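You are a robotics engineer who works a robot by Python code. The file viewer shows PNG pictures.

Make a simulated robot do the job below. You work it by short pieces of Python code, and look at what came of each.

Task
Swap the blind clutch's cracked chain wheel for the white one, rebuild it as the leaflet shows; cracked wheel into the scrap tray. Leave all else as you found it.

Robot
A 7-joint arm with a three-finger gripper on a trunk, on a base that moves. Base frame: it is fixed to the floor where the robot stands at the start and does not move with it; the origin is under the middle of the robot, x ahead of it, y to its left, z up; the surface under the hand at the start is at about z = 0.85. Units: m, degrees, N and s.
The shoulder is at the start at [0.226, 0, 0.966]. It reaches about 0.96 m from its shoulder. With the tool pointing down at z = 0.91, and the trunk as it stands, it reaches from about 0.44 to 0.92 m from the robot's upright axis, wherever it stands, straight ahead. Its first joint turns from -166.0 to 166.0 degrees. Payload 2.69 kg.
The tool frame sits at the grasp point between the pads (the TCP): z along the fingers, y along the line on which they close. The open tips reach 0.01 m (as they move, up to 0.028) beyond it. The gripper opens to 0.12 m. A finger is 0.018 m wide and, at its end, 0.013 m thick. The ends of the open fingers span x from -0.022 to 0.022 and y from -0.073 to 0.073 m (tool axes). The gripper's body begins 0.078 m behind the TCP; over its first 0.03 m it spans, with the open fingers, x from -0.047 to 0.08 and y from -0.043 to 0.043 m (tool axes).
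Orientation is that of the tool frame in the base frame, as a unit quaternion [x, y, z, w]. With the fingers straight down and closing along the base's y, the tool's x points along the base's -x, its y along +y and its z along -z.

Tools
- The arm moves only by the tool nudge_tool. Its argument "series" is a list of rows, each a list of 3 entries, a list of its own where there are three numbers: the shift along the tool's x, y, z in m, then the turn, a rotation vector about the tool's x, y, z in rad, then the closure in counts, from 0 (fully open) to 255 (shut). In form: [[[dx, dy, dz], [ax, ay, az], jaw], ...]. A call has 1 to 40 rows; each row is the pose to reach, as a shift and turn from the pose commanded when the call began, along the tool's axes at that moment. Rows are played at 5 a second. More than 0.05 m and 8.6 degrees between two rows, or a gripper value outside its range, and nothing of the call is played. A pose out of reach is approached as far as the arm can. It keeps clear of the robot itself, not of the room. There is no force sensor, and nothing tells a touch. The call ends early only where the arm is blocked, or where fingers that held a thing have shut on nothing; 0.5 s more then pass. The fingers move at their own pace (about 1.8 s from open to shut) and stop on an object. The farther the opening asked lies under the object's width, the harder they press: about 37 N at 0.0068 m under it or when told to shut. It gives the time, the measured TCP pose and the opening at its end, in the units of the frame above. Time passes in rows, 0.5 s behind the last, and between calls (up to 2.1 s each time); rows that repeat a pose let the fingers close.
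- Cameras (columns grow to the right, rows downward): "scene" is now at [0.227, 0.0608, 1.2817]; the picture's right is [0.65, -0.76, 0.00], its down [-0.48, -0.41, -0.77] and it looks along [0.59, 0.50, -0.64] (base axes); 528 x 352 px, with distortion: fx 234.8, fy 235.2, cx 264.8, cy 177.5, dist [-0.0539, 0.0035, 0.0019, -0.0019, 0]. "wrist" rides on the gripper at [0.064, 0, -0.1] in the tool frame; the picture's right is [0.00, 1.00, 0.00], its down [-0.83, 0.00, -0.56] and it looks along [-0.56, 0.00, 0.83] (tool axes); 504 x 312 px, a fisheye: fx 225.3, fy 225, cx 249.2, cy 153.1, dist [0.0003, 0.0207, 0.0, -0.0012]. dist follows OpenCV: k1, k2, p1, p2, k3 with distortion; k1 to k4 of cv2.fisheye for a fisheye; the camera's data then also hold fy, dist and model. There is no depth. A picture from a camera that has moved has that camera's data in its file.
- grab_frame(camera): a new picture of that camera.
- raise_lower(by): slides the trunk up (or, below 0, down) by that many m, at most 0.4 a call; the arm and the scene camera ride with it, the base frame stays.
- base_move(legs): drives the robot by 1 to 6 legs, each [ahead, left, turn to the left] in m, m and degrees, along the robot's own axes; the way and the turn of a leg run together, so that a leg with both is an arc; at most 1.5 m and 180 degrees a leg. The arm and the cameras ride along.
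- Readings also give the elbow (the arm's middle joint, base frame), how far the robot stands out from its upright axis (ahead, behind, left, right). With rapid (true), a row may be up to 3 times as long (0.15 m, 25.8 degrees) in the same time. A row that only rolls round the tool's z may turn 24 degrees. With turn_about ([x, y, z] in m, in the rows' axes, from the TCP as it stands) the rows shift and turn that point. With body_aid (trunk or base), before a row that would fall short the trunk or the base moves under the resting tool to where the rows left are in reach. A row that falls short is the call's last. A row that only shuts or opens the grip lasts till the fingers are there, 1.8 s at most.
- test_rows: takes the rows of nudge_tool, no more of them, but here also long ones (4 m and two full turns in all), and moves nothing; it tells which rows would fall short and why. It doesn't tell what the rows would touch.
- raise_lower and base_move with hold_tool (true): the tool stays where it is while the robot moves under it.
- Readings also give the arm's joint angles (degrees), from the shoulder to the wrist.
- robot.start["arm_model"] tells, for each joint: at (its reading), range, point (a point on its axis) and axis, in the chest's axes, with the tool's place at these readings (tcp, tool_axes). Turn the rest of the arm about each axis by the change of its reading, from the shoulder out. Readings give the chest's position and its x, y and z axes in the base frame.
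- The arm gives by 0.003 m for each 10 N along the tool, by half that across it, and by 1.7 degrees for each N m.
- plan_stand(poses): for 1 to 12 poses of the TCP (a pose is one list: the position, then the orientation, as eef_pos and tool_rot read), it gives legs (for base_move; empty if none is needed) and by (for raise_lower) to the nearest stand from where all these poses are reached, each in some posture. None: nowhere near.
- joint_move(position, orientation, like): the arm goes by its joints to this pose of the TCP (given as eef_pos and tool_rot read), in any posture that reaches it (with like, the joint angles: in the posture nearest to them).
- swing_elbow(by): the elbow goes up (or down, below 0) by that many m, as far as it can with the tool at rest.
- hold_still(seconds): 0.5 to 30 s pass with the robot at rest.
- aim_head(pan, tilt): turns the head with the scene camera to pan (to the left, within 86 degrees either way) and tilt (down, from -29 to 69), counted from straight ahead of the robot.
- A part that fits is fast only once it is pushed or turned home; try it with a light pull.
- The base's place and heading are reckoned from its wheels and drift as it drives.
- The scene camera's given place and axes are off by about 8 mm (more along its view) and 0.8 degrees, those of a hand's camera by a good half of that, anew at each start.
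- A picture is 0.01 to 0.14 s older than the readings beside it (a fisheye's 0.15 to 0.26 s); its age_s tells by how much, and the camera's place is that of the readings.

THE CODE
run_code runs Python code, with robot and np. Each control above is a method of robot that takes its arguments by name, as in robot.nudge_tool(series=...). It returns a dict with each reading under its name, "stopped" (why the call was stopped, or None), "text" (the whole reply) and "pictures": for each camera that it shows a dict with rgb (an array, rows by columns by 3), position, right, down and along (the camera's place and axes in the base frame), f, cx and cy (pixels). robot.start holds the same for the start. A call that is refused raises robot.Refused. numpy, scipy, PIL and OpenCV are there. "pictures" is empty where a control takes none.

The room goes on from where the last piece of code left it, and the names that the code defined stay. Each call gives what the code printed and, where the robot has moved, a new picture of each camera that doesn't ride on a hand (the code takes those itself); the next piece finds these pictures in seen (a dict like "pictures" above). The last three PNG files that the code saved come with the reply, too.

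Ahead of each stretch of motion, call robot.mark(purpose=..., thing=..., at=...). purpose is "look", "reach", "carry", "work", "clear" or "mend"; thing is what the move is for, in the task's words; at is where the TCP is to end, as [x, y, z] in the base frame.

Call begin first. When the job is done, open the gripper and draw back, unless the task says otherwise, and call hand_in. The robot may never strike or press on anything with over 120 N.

Request:
begin()

```text
The code runs in /workdir/runs/start0.
clock: 0.0
eef_pos: [0.4836, 0.1204, 1.0843]
tool_rot: [0.0, 1.0, 0.001, 0.0]
finger_gap: 0.1203
joint angles: [43.0, 115.4, -43.8, 113.6, -43.7, 115.2, -87.5]
elbow: [0.4727, -0.195, 1.1424]
trunk travel left (down, up): [-0.543, 0.07]
robot x, y, heading: [0.0001, -0.0017, -0.0]
stands out: [0.554, 0.306, 0.306, 0.306]
chest position: [0.1269, -0.0001, 0.9667]
chest axes: [[1.0, 0.0, 0.0], [0.0, 1.0, 0.0], [0.0, 0.0, 1.0]]
head pan, tilt: [40.6, 39.4]
at 0 s; pictures: scene
```

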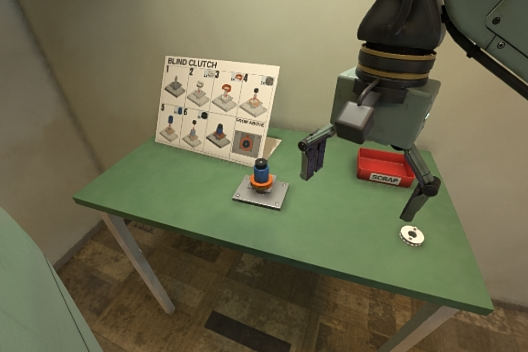

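```python
from PIL import Image
import cv2
print(robot.start.keys())
print(robot.start['arm_model'])
s=robot.grab_frame(camera='scene'); w=robot.grab_frame(camera='wrist')
print(s['text']); print(w['text'])
S=s['pictures']['scene']; W=w['pictures']['wrist']
print({k:v for k,v in S.items() if k!='rgb'}); print({k:v for k,v in W.items() if k!='rgb'})
def zoom(p,box,k,name):
    im=Image.fromarray(p['rgb'] if isinstance(p,dict) else p)
    if box: im=im.crop(box)
    im.resize((im.width*k,im.height*k),Image.BICUBIC).save(name)
zoom(S,(145,45,295,175),8,'a.png'); zoom(S,(220,140,440,260),6,'b.png'); zoom(W,None,3,'c.png')
```

```text
dict_keys(['stopped', 'text', 'clock', 'eef_pos', 'tool_rot', 'finger_gap', 'joint angles', 'elbow', 'trunk travel left (down, up)', 'robot x, y, heading', 'stands out', 'chest position', 'chest axes', 'head pan, tilt', 'pictures', 'arm_model'])
{'at': [42.96, 115.4, -43.81, 113.63, -43.72, 115.16, -87.46], 'range': [[-164.0, 164.0], [-66.0, 124.0], [-147.0, 147.0], [2.0, 147.0], [-164.0, 164.0], [-115.0, 115.0], [-172.0, 172.0]], 'point': [[0.1, 0.0, 0.1], [0.1, 0.0, 0.0], [0.1714, -0.0665, 0.0463], [0.3467, -0.1963, 0.1774], [0.3668, -0.1019, 0.2495], [0.3569, 0.1194, 0.3536], [0.357, 0.1195, 0.2836]], 'axis': [[0.0, 0.0, -1.0], [-0.6815, -0.7319, 0.0], [0.6611, -0.6156, 0.429], [-0.7091, -0.3258, 0.6253], [-0.0404, 0.9041, 0.4253], [-0.999, -0.0445, -0.0003], [0.0003, 0.0001, -1.0]], 'slides': [False, False, False, False, False, False, False], 'tcp': [0.357, 0.1195, 0.1182], 'tool_axes': [[-1.0, -0.0002, -0.0003], [-0.0002, 1.0, 0.0001], [0.0003, 0.0001, -1.0]]}
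taken
taken
{'position': array([0.227 , 0.0608, 1.2817]), 'right': array([ 0.6507, -0.7593,  0.    ]), 'down': array([-0.4822, -0.4132, -0.7725]), 'along': array([ 0.5866,  0.5027, -0.635 ]), 'f': 234.8, 'cx': 264.8, 'cy': 177.5, 'fy': 235.2, 'dist': array([-0.0539,  0.0035,  0.0019, -0.0019,  0.    ]), 'model': 'radial', 'age_s': 0.055}
{'position': array([0.4198, 0.1193, 1.1855]), 'right': array([-0.0045,  1.    , -0.0011]), 'down': array([0.8315, 0.0043, 0.5554]), 'along': array([ 0.5554,  0.0016, -0.8315]), 'f': 225.3, 'cx': 249.2, 'cy': 153.1, 'fy': 225.0, 'dist': array([ 0.0003,  0.0207,  0.    , -0.0012]), 'model': 'fisheye', 'age_s': 0.191}
at 0 s; pictures: a.png, b.png, c.png
```

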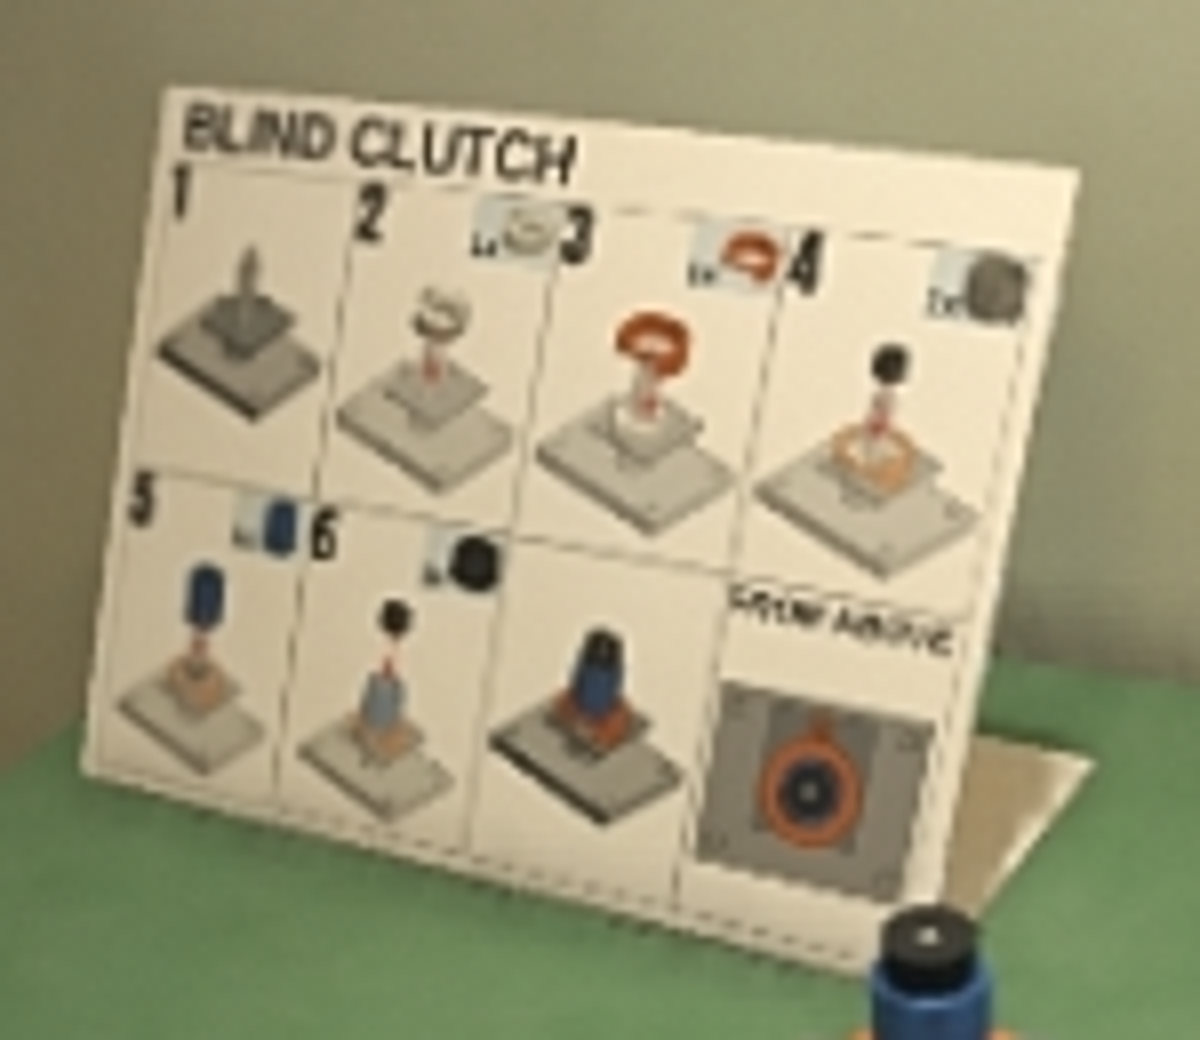

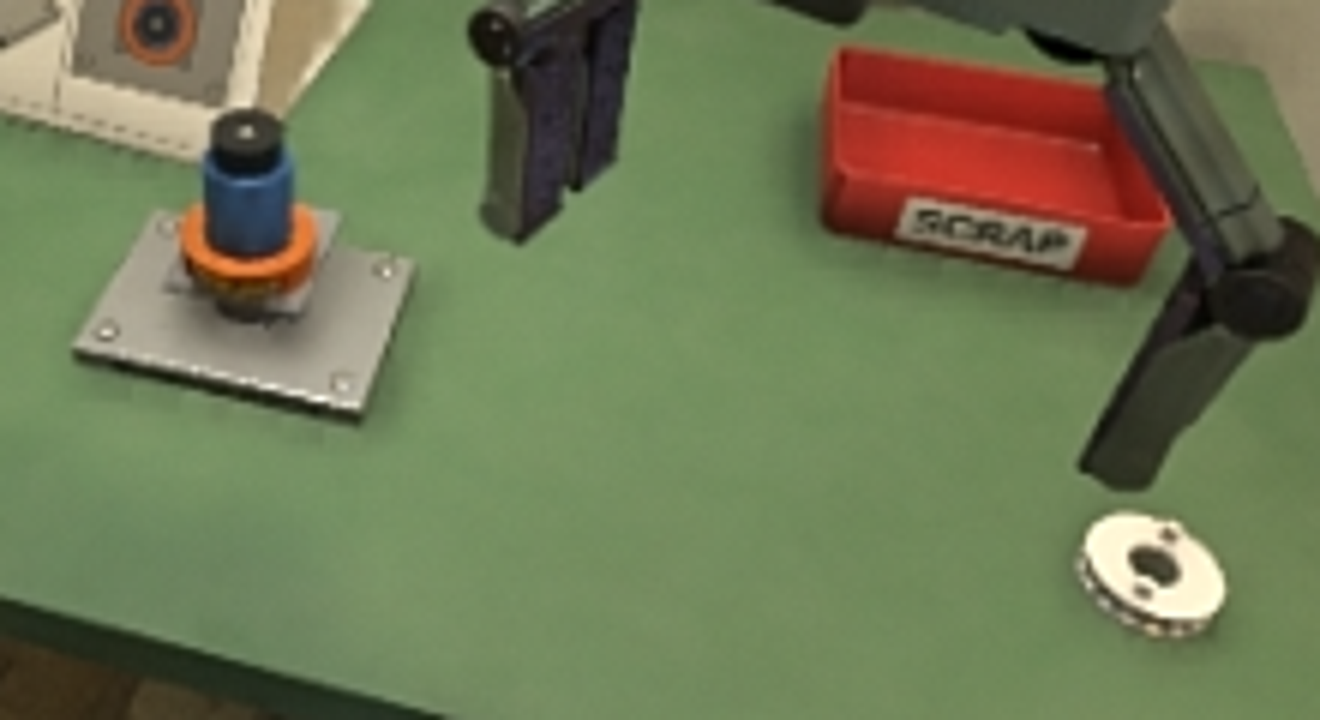

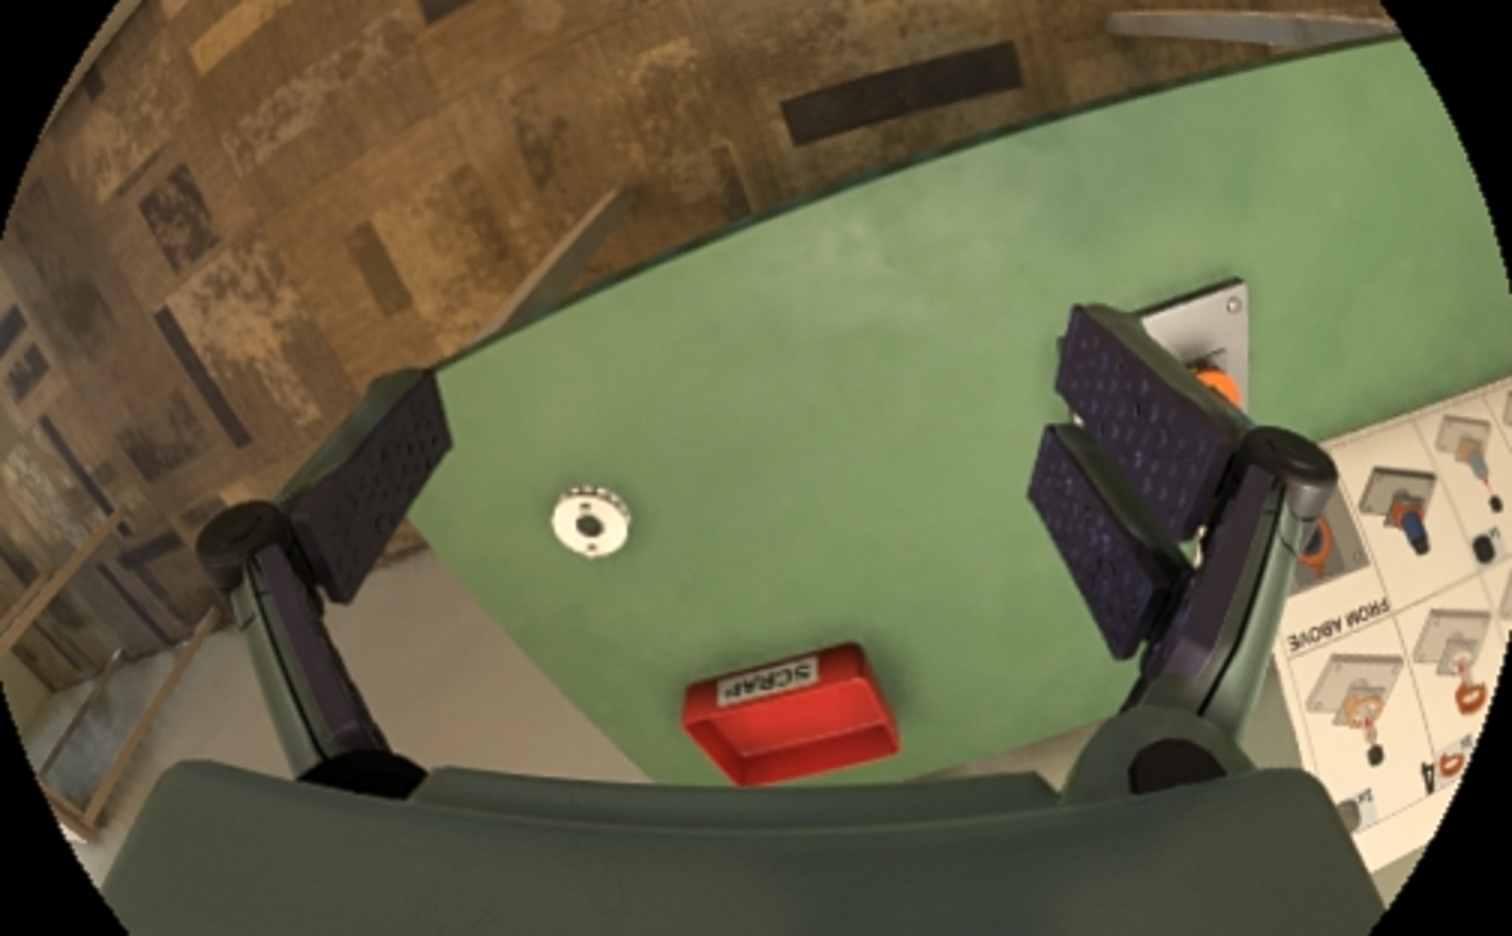

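```python
from scipy.spatial.transform import Rotation as Rot, Slerp
np.set_printoptions(precision=4,suppress=True)
def Kd(p): return np.array([[p['f'],0,p['cx']],[0,p['fy'],p['cy']],[0,0,1.]]), np.array(p['dist'],float)
def Rc(p): return np.array([p['right'],p['down'],p['along']]).T
def ray(p,uv):
    K,d=Kd(p); a=np.array(uv,float).reshape(-1,1,2)
    if p['model']=='fisheye':
        x=(a[:,0,0]-K[0,2])/K[0,0]; y=(a[:,0,1]-K[1,2])/K[1,1]; td=np.hypot(x,y); t=td.copy()
        for i in range(20): t=td/(1+d[0]*t**2+d[1]*t**4+d[2]*t**6+d[3]*t**8)
        v=np.c_[np.sin(t)*x/(td+1e-12),np.sin(t)*y/(td+1e-12),np.cos(t)]
    else:
        n=cv2.undistortPoints(a,K,d)[:,0]; v=np.c_[n,np.ones(len(n))]
    v=v@Rc(p).T; v/=np.linalg.norm(v,axis=1)[:,None]
    return v[0] if np.ndim(uv)==1 else v
def onz(p,uv,z):
    r=ray(p,uv); o=np.array(p['position'])
    return o+r*((z-o[2])/r[...,2])[...,None]
def proj(p,X):
    K,d=Kd(p); Xc=(np.array(X,float).reshape(-1,3)-p['position'])@Rc(p)
    if p['model']=='fisheye':
        r=np.hypot(Xc[:,0],Xc[:,1]); t=np.arctan2(r,Xc[:,2]); td=t*(1+d[0]*t**2+d[1]*t**4+d[2]*t**6+d[3]*t**8)
        u=np.c_[K[0,0]*td*Xc[:,0]/(r+1e-12)+K[0,2],K[1,1]*td*Xc[:,1]/(r+1e-12)+K[1,2]]
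    else:
        u=cv2.projectPoints(Xc,np.zeros(3),np.zeros(3),K,d)[0][:,0]
    return u[0] if np.ndim(X)==1 else u
def tri(obs):
    A=np.zeros((3,3));b=np.zeros(3)
    for p,uv in obs:
        r=ray(p,uv);M=np.eye(3)-np.outer(r,r);A+=M;b+=M@p['position']
    X=np.linalg.solve(A,b); return X,[proj(p,X)-np.array(uv) for p,uv in obs]
def zp(x,y,box,k): return (box[0]+(x+.5)/k-.5, box[1]+(y+.5)/k-.5)
B=(220,140)
print('wheel',tri([(S,zp(1155,565,B,6)),(W,zp(590,526,(0,0),3))]))
print('plate corner',tri([(S,zp(75,347,B,6)),(W,zp(1246,284,(0,0),3))]))
print('screw',tri([(S,zp(106,329,B,6)),(W,zp(1234,304,(0,0),3))]))
for n,xy in dict(c1=(75,347),c2=(362,409),c3=(417,259),s1=(106,329),s2=(342,382),s3=(386,268),s4=(168,226)).items(): print(n,onz(S,zp(*xy,B,6),0.86))
for n,xy in dict(t1=(825,225),t2=(1140,285)).items(): print(n,onz(S,zp(*xy,B,6),0.85))
for uv in [(73,200),(492,309),(430,150),(155,141),(255,167),(281,140)]: print(uv,onz(S,uv,0.85))
# average frames for noise
def avg(cam,n=8):
    ps=[robot.grab_frame(camera=cam)['pictures'][cam] for i in range(n)]
    p=dict(ps[-1]); p['rgb']=np.clip(np.mean([q['rgb'].astype(float) for q in ps],0)+.5,0,255).astype(np.uint8); return p
S0=avg('scene'); W0=avg('wrist')
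zoom(S0,(225,150,300,215),14,'a.png'); zoom(S0,(390,215,435,255),20,'b.png'); zoom(W0,(400,120,504,300),6,'c.png')
```

```text
wheel (array([0.7058, 0.013 , 0.8379]), [array([ 0.1169, -0.0577]), array([ 0.0896, -0.1051])])
plate corner (array([0.511 , 0.4206, 0.8485]), [array([-0.6381, -1.3913]), array([-1.8306, -1.0545])])
screw (array([0.5243, 0.4136, 0.8525]), [array([-0.4399, -0.9145]), array([-1.2174, -0.687 ])])
c1 [0.501  0.4061 0.86  ]
c2 [0.5523 0.2908 0.86  ]
c3 [0.6429 0.329  0.86  ]
s1 [0.5174 0.404  0.86  ]
s2 [0.559  0.3065 0.86  ]
s3 [0.6286 0.3361 0.86  ]
s4 [0.5857 0.4324 0.86  ]
t1 [0.8037 0.1984 0.85  ]
t2 [0.8605 0.0646 0.85  ]
(73, 200) [0.2212 0.7311 0.85  ]
(492, 309) [ 0.6115 -0.1513  0.85  ]
(430, 150) [1.1199 0.0613 0.85  ]
(155, 141) [0.5255 0.8403 0.85  ]
(255, 167) [0.6447 0.4582 0.85  ]
(281, 140) [0.8252 0.4965 0.85  ]
at 0 s; pictures: a.png, b.png, c.png
```

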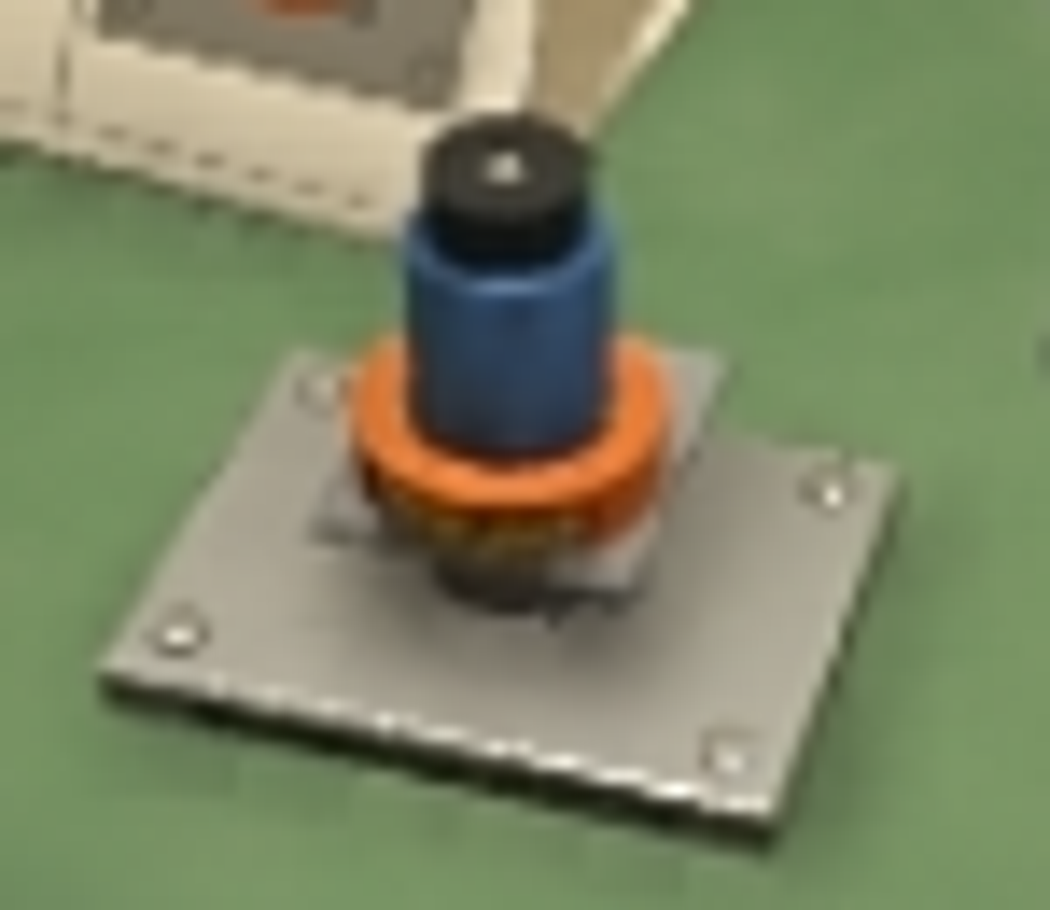

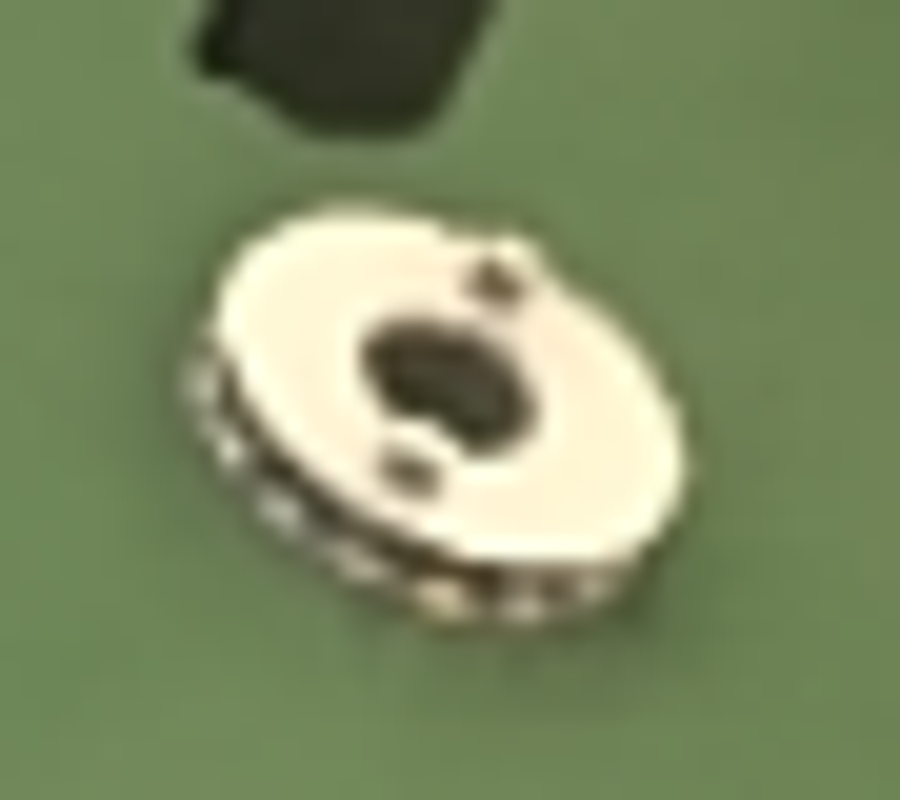

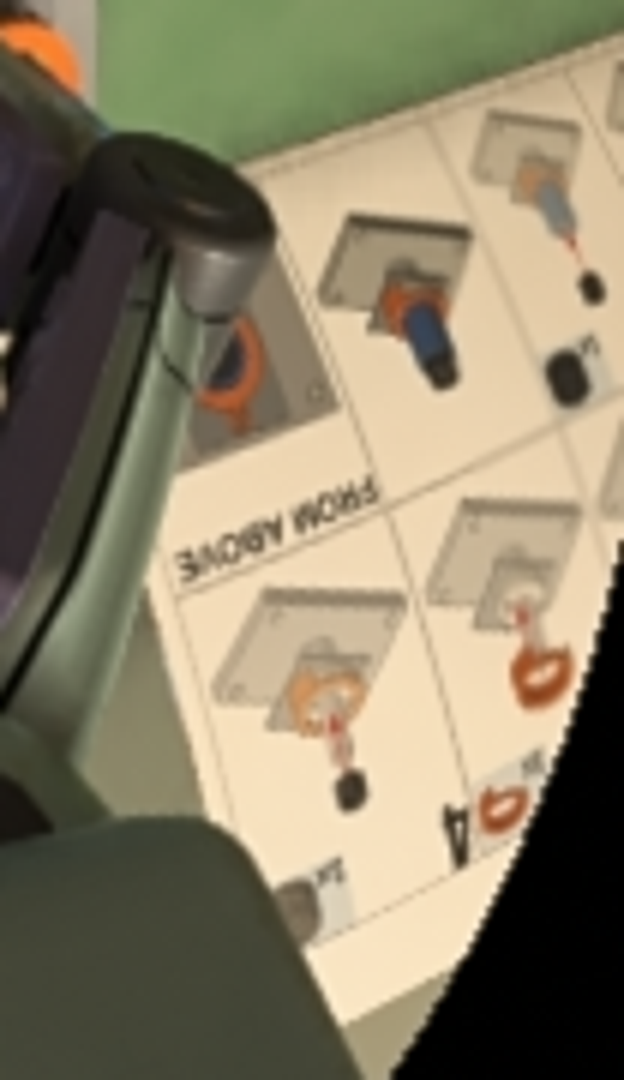

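```python
Bx=(225,150)
ax=np.array([0.5726,0.3695])
def at_axis(p,uv,ax,off=0):
    r=ray(p,uv);o=p['position'];d=np.linalg.norm(ax-o[:2])+off; return o+r*d/np.linalg.norm(r[:2])
for n,xy in dict(captop=(507,165),capL=(422,168),capR=(592,168),slL=(402,235),slR=(617,235),gL=(350,410),gR=(672,410)).items(): print(n,at_axis(S,zp(*xy,Bx,14),ax))
def Ryaw(deg,lean=0):
    return Rot.from_euler('z',deg,degrees=True)*Rot.from_euler('y',-lean,degrees=True)*Rot.from_quat([0,1,0,0])
cmd={'p':np.array([0.4839,0.1196,1.0848]),'R':Ryaw(0),'j':0}
LOG=[]
def torows(poses):
    Ri=cmd['R'].inv()
    return [[[float(v) for v in Ri.apply(p-cmd['p'])],[float(v) for v in (Ri*R).as_rotvec()],int(round(j))] for p,R,j in poses]
def path(wps,v=0.16,w=30,blend=0.03,acc=0.4,vend=None):
    # wps: list of (pos,Rot|None,jaw|None); rounded corners, smooth speed
    P=[cmd['p']];Rs=[cmd['R']];J=[cmd['j']]
    for p,R,j in wps:
        P.append(np.array(p,float));Rs.append(Rs[-1] if R is None else R);J.append(J[-1] if j is None else j)
    P=np.array(P); n=len(P)
    L=np.array([max(np.linalg.norm(P[i+1]-P[i]),np.degrees((Rs[i].inv()*Rs[i+1]).magnitude())/w*v,1e-5) for i in range(n-1)])
    cs=np.r_[0,np.cumsum(L)]; T=cs[-1]; sl=Slerp(cs,Rot.concatenate(Rs))
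    lin=lambda s:np.array([np.interp(s,cs,P[:,k]) for k in range(3)])
    def pos(s):
        for i in range(1,n-1):
            b=min(blend,L[i-1]/2,L[i]/2)
            if abs(s-cs[i])<b:
                t=(s-cs[i]+b)/(2*b); return (1-t)**2*lin(cs[i]-b)+2*t*(1-t)*P[i]+t*t*lin(cs[i]+b)
        return lin(s)
    ss=np.linspace(0,T,2001); sm=(ss[1:]+ss[:-1])/2
    vv=np.minimum(v,np.minimum(np.sqrt(2*acc*sm),np.sqrt(2*(vend or acc)*(T-sm))))
    tt=np.r_[0,np.cumsum(np.diff(ss)/vv)]; N=max(1,int(np.ceil(tt[-1]/0.2)))
    out=[]
    for k in range(1,N+1):
        s=min(T,np.interp(tt[-1]*k/N,tt,ss)); out.append((pos(s),sl(s),np.interp(s,cs,J)))
    return out
def play(poses,**kw):
    r=robot.nudge_tool(series=torows(poses),**kw)
    cmd['p'],cmd['R'],cmd['j']=np.array(poses[-1][0]),poses[-1][1],int(round(poses[-1][2]))
    e=np.array(r['eef_pos'])-cmd['p']; er=np.degrees((Rot.from_quat(r['tool_rot'])*cmd['R'].inv()).as_rotvec())
    print('rows',len(poses),'t',r['clock'],'stopped',r['stopped'],'pos',r['eef_pos'],'err mm',np.round(e*1e3,1),'rot',np.round(er,2),'gap',r['finger_gap'],'q',r['joint angles'],'chest',r['chest position'])
    if r['stopped']: print(r['text'])
    LOG.append((dict(cmd),r)); globals()['last']=r
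    return r
PIC={}
def snap(name,n=4):
    p=avg('wrist',n); p['cp']=cmd['p'].copy(); p['cR']=cmd['R']; p['read']={k:v for k,v in last.items() if k not in('pictures','text')}; PIC[name]=p; return p
last=robot.start
snap('w0')
ps=path([((0.53,0.34,1.06),Ryaw(23),130)])
print(len(ps), robot.test_rows(series=torows(ps+[(np.array([0.575,0.372,1.0]),Ryaw(23),130),(np.array([0.575,0.372,0.9]),Ryaw(23),130),(np.array([0.575,0.372,1.03]),Ryaw(23),130),(np.array([0.56,0.2,1.03]),Ryaw(23),130),(np.array([0.56,0.2,0.88]),Ryaw(23),130),(np.array([0.87,0.15,0.95]),Ryaw(23),130),(np.array([0.87,0.15,0.88]),Ryaw(23),130)]))['text'])
```

```text
captop [0.5724 0.3697 0.9515]
capL [0.5625 0.3805 0.9512]
capR [0.582  0.3586 0.9508]
slL [0.5598 0.3833 0.937 ]
slR [0.5849 0.3552 0.9364]
gL [0.5522 0.3909 0.8978]
gR [0.5915 0.347  0.8968]
10 every row is in reach
at 0 s; pictures: scene
```

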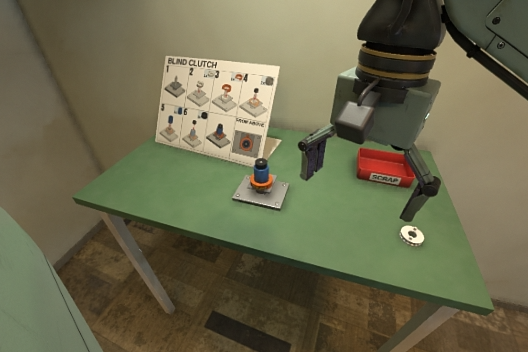

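```python
robot.mark(purpose='reach',thing='black cap of the blind clutch',at=[0.578,0.375,0.96])
play(path([((0.53,0.35,1.04),Ryaw(23),110)],v=0.2))
p=snap('w1',6); zoom(p,None,3,'a.png')
```

```text
rows 9 t 2.3 stopped None pos [0.5281, 0.3512, 1.0406] err mm [-1.9  1.2  0.6] rot [-0.09 -0.14 -0.04] gap 0.0693 q [3.7, 118.3, -69.4, 90.4, -60.0, 108.1, -106.1] chest [0.1269, -0.0001, 0.9669]
at 2 s; pictures: scene, a.png
```

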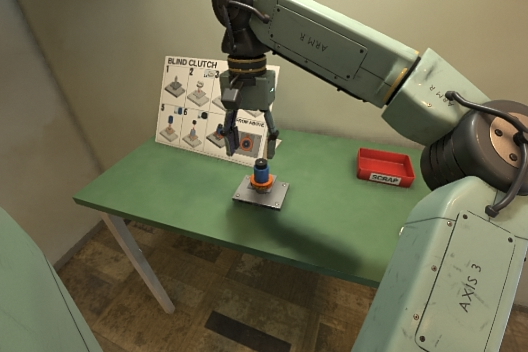

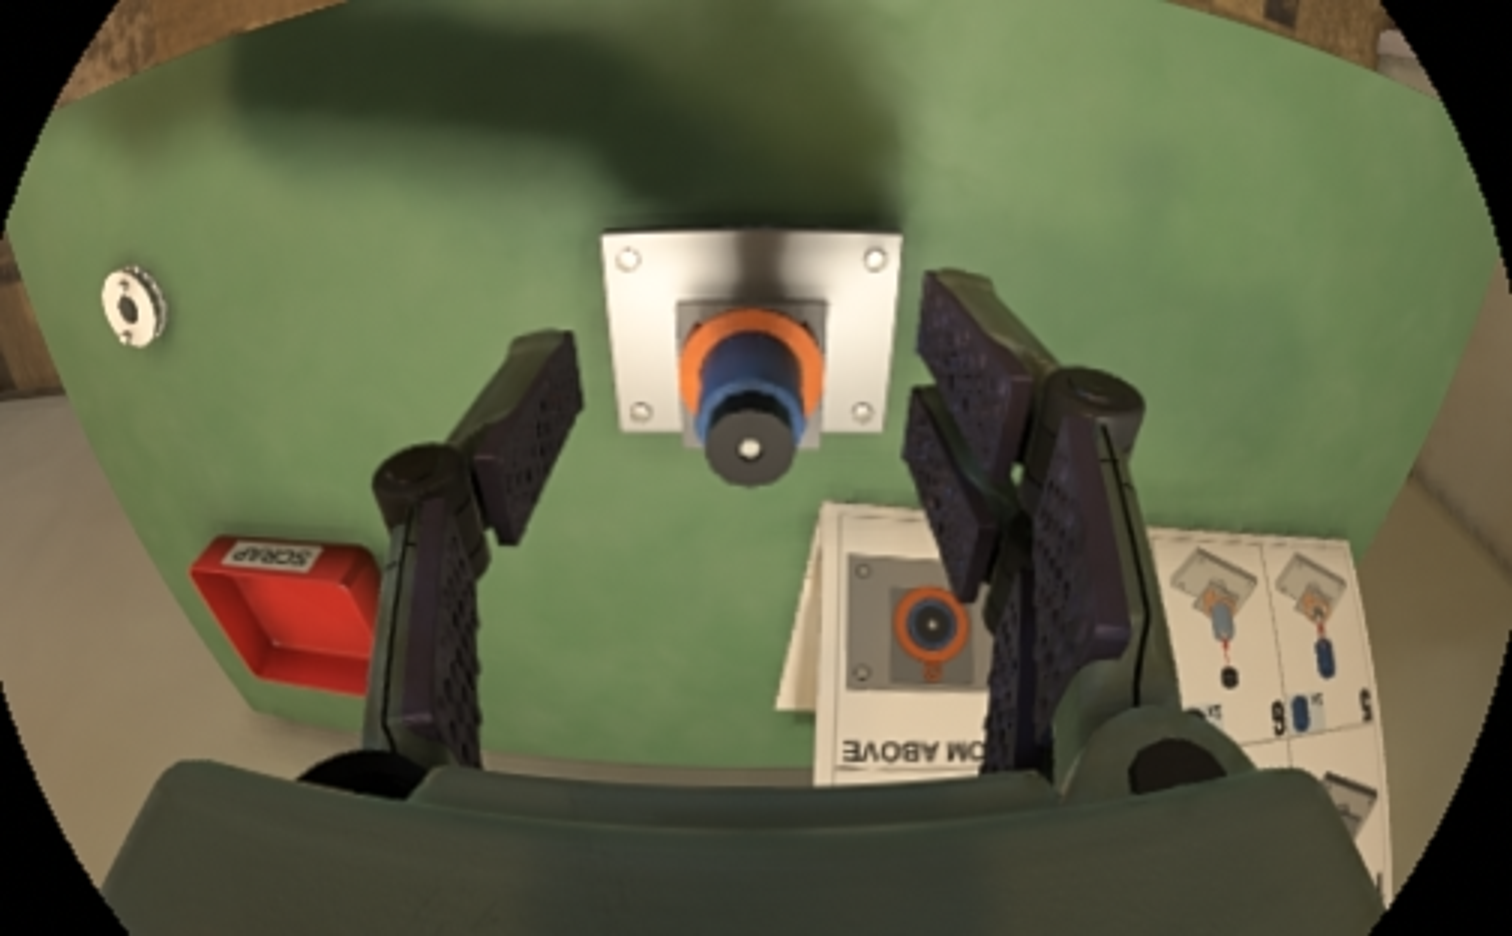

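```python
W1=PIC['w1']
print({k:v for k,v in W1.items() if k not in('rgb',)})
zoom(W1,(190,65,310,175),9,'a.png'); zoom(W1,(160,80,360,210),7,'b.png')
im=Image.fromarray(W1['rgb']).crop((265,160,470,265)).rotate(180); im.resize((im.width*7,im.height*7),Image.BICUBIC).save('c.png')
z3=lambda x,y:zp(x,y,(0,0),3)
print('cap',tri([(S,zp(507,165,Bx,14)),(W1,z3(750,448))]))
print('s1',tri([(S,zp(106,329,B,6)),(W1,z3(875,259))]),tri([(W,z3(1234,304)),(W1,z3(875,259))]))
print('s2',tri([(S,zp(342,382,B,6)),(W1,z3(628,259))]))
print('wheel',tri([(W,z3(590,526)),(W1,z3(127,309))]))
AM=robot.start['arm_model']
def fk(r):
    q=np.array(r['joint angles'])-np.array(AM['at']); R=Rot.identity(); t=np.zeros(3)
    for i in range(7):
        Ri=Rot.from_rotvec(np.radians(q[i])*np.array(AM['axis'][i])/np.linalg.norm(AM['axis'][i])); pt=np.array(AM['point'][i]); ti=pt-Ri.apply(pt)
        t=t+R.apply(ti); R=R*Ri
    return R.apply(AM['tcp'])+t+np.array(r['chest position']), R*Rot.from_matrix(np.array(AM['tool_axes']).T)
pp,RR=fk(last); print(pp,np.degrees((RR*cmd['R'].inv()).as_rotvec()))
for p in (PIC['w0'],W1):
    Rm=np.array([[0,1,0],[-0.8290,0,-0.5592],[-0.5592,0,0.8290]]).T
    Rt=Rot.from_matrix(Rc(p)@Rm.T); print(p['position']-Rt.apply([0.064,0,-0.1]), np.degrees((Rt*p['cR'].inv()).as_rotvec()))
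g=robot.grab_frame(camera='wrist'); print({k:v for k,v in g.items() if k!='pictures'})
```

```text
{'position': array([0.4706, 0.3245, 1.1403]), 'right': array([-0.392 ,  0.9199, -0.0043]), 'down': array([0.7643, 0.3284, 0.555 ]), 'along': array([ 0.5119,  0.2143, -0.8319]), 'f': 225.3, 'cx': 249.2, 'cy': 153.1, 'fy': 225.0, 'dist': array([ 0.0003,  0.0207,  0.    , -0.0012]), 'model': 'fisheye', 'age_s': 0.196, 'cp': array([0.53, 0.35, 1.04]), 'cR': Rotation.from_matrix(array([[-0.9205, -0.3907,  0.    ],
                            [-0.3907,  0.9205,  0.    ],
                            [-0.    ,  0.    , -1.    ]])), 'read': {'stopped': None, 'clock': 2.3, 'eef_pos': [0.5281, 0.3512, 1.0406], 'tool_rot': [-0.199, 0.98, -0.001, 0.001], 'finger_gap': 0.0693, 'joint angles': [3.7, 118.3, -69.4, 90.4, -60.0, 108.1, -106.1], 'elbow': [0.537, 0.0127, 1.147], "joints allow a turn about the tool's z of": [280.0, -70.0], 'trunk travel left (down, up)': [-0.543, 0.07], 'robot x, y, heading': [0.0001, -0.0017, -0.0], 'stands out': [0.615, 0.306, 0.409, 0.306], 'chest position': [0.1269, -0.0001, 0.9669], 'chest axes': [[1.0, 0.0, 0.0], [0.0, 1.0, 0.0001], [0.0, -0.0001, 1.0]], 'head pan, tilt': [40.6, 39.4]}}
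cap (array([0.5824, 0.3746, 0.9455]), [array([ 1.2106, -0.5707]), array([ 2.5562, -1.9969])])
s1 (array([0.5259, 0.4104, 0.8501]), [array([ 0.9164, -0.0395]), array([ 1.683 , -0.6055])]) (array([0.5225, 0.4041, 0.8669]), [array([-0.3082,  0.9456]), array([ 0.8379, -1.1528])])
s2 (array([0.5673, 0.3093, 0.8533]), [array([ 1.072 , -0.4647]), array([ 1.8177, -1.3527])])
wheel (array([0.6878, 0.0197, 0.8607]), [array([-0.0172,  0.201 ]), array([ 0.1013, -0.2319])])
[0.5303 0.3503 1.0403] [-0.2507 -0.0532 -0.1336]
[0.4833 0.1195 1.0852] [-0.0624  0.2606  0.2567]
[0.5292 0.349  1.04  ] [-0.342   0.1733  0.083 ]
{'stopped': None, 'text': 'taken', 'taken': ''}
at 2 s; pictures: a.png, b.png, c.png
```

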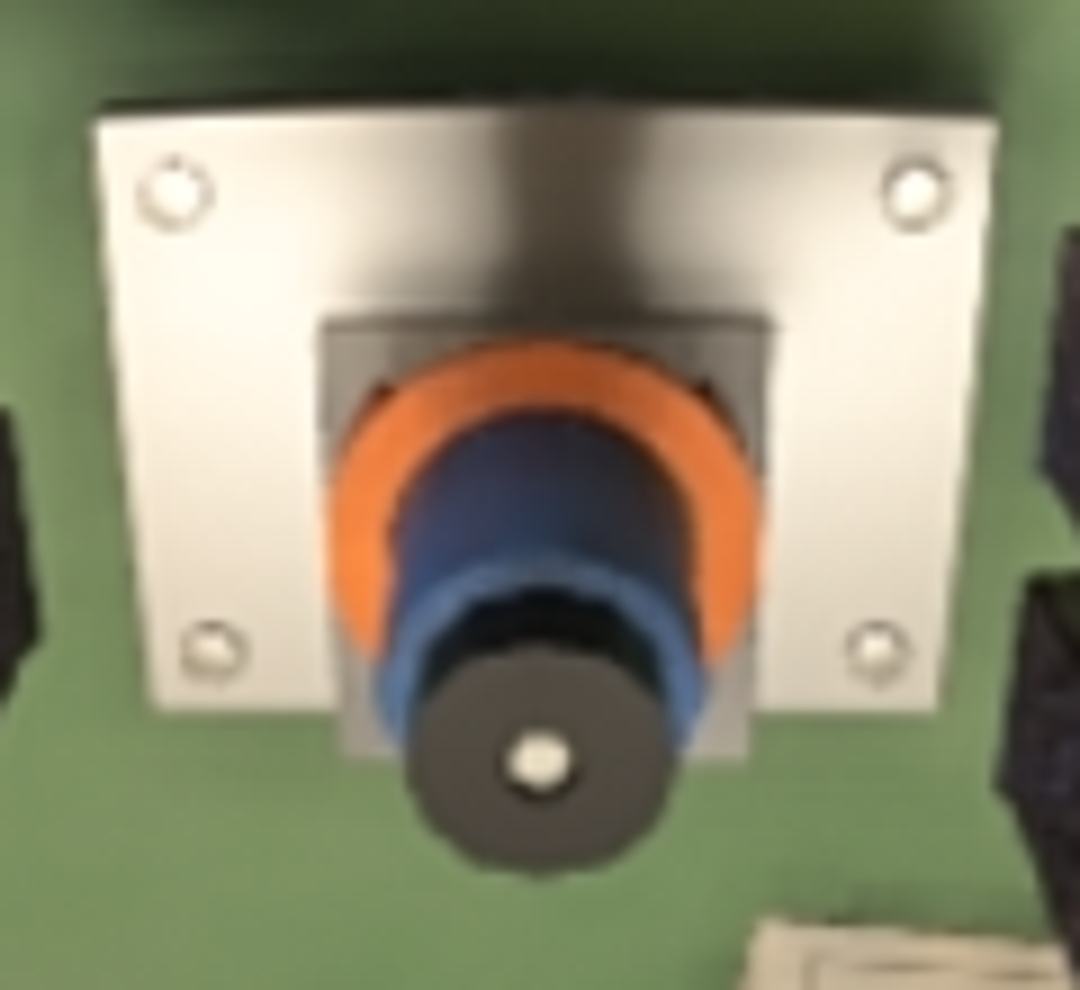

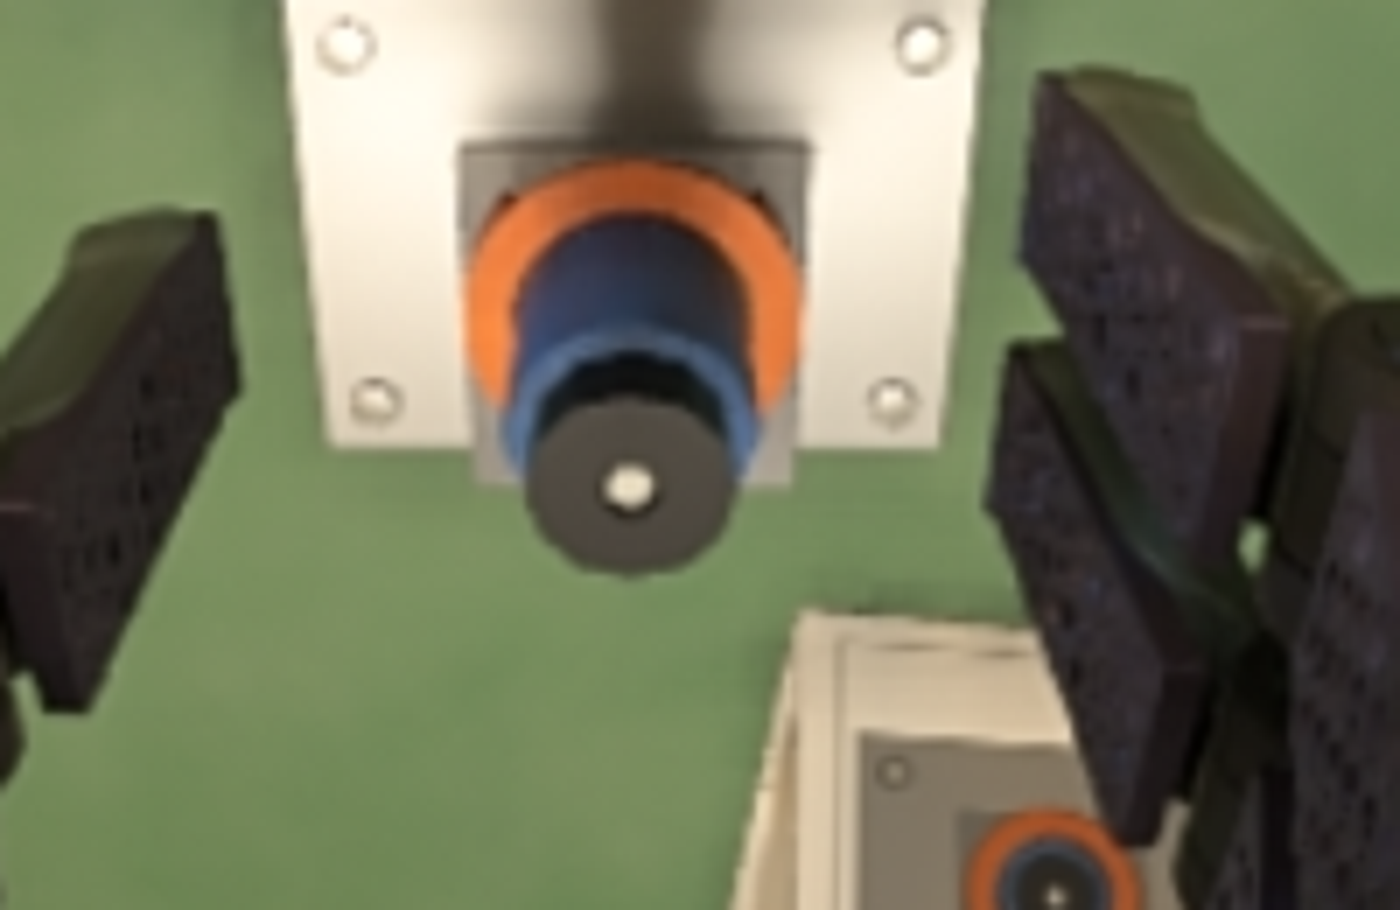

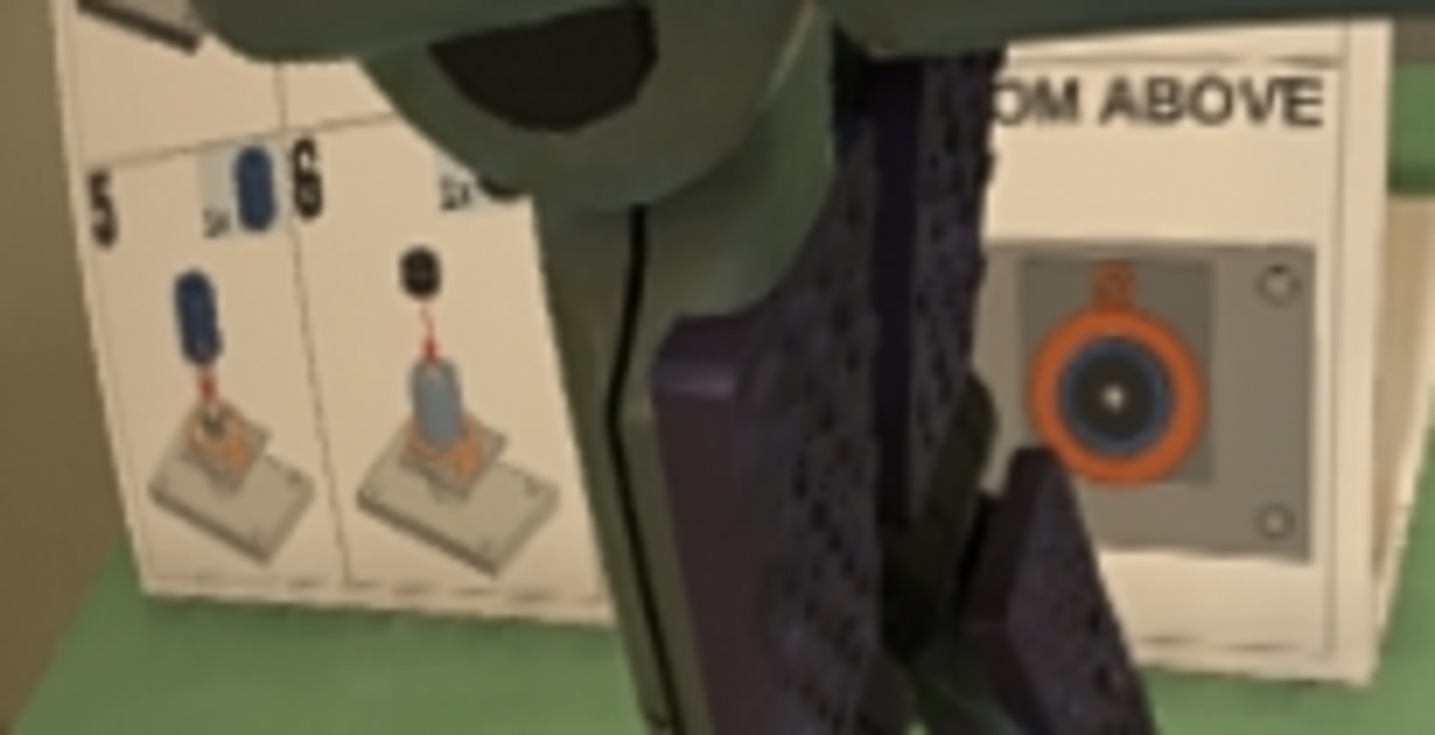

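```python
def gam(p,g=0.6): return (255*(p['rgb']/255.)**g).astype(np.uint8)
zoom(gam(PIC['w0']),(110,100,230,200),10,'a.png'); zoom(gam(PIC['w0']),(325,80,445,190),10,'b.png'); zoom(gam(W1),(20,75,140,245),7,'c.png')
```

```text
at 2 s; pictures: a.png, b.png, c.png
```

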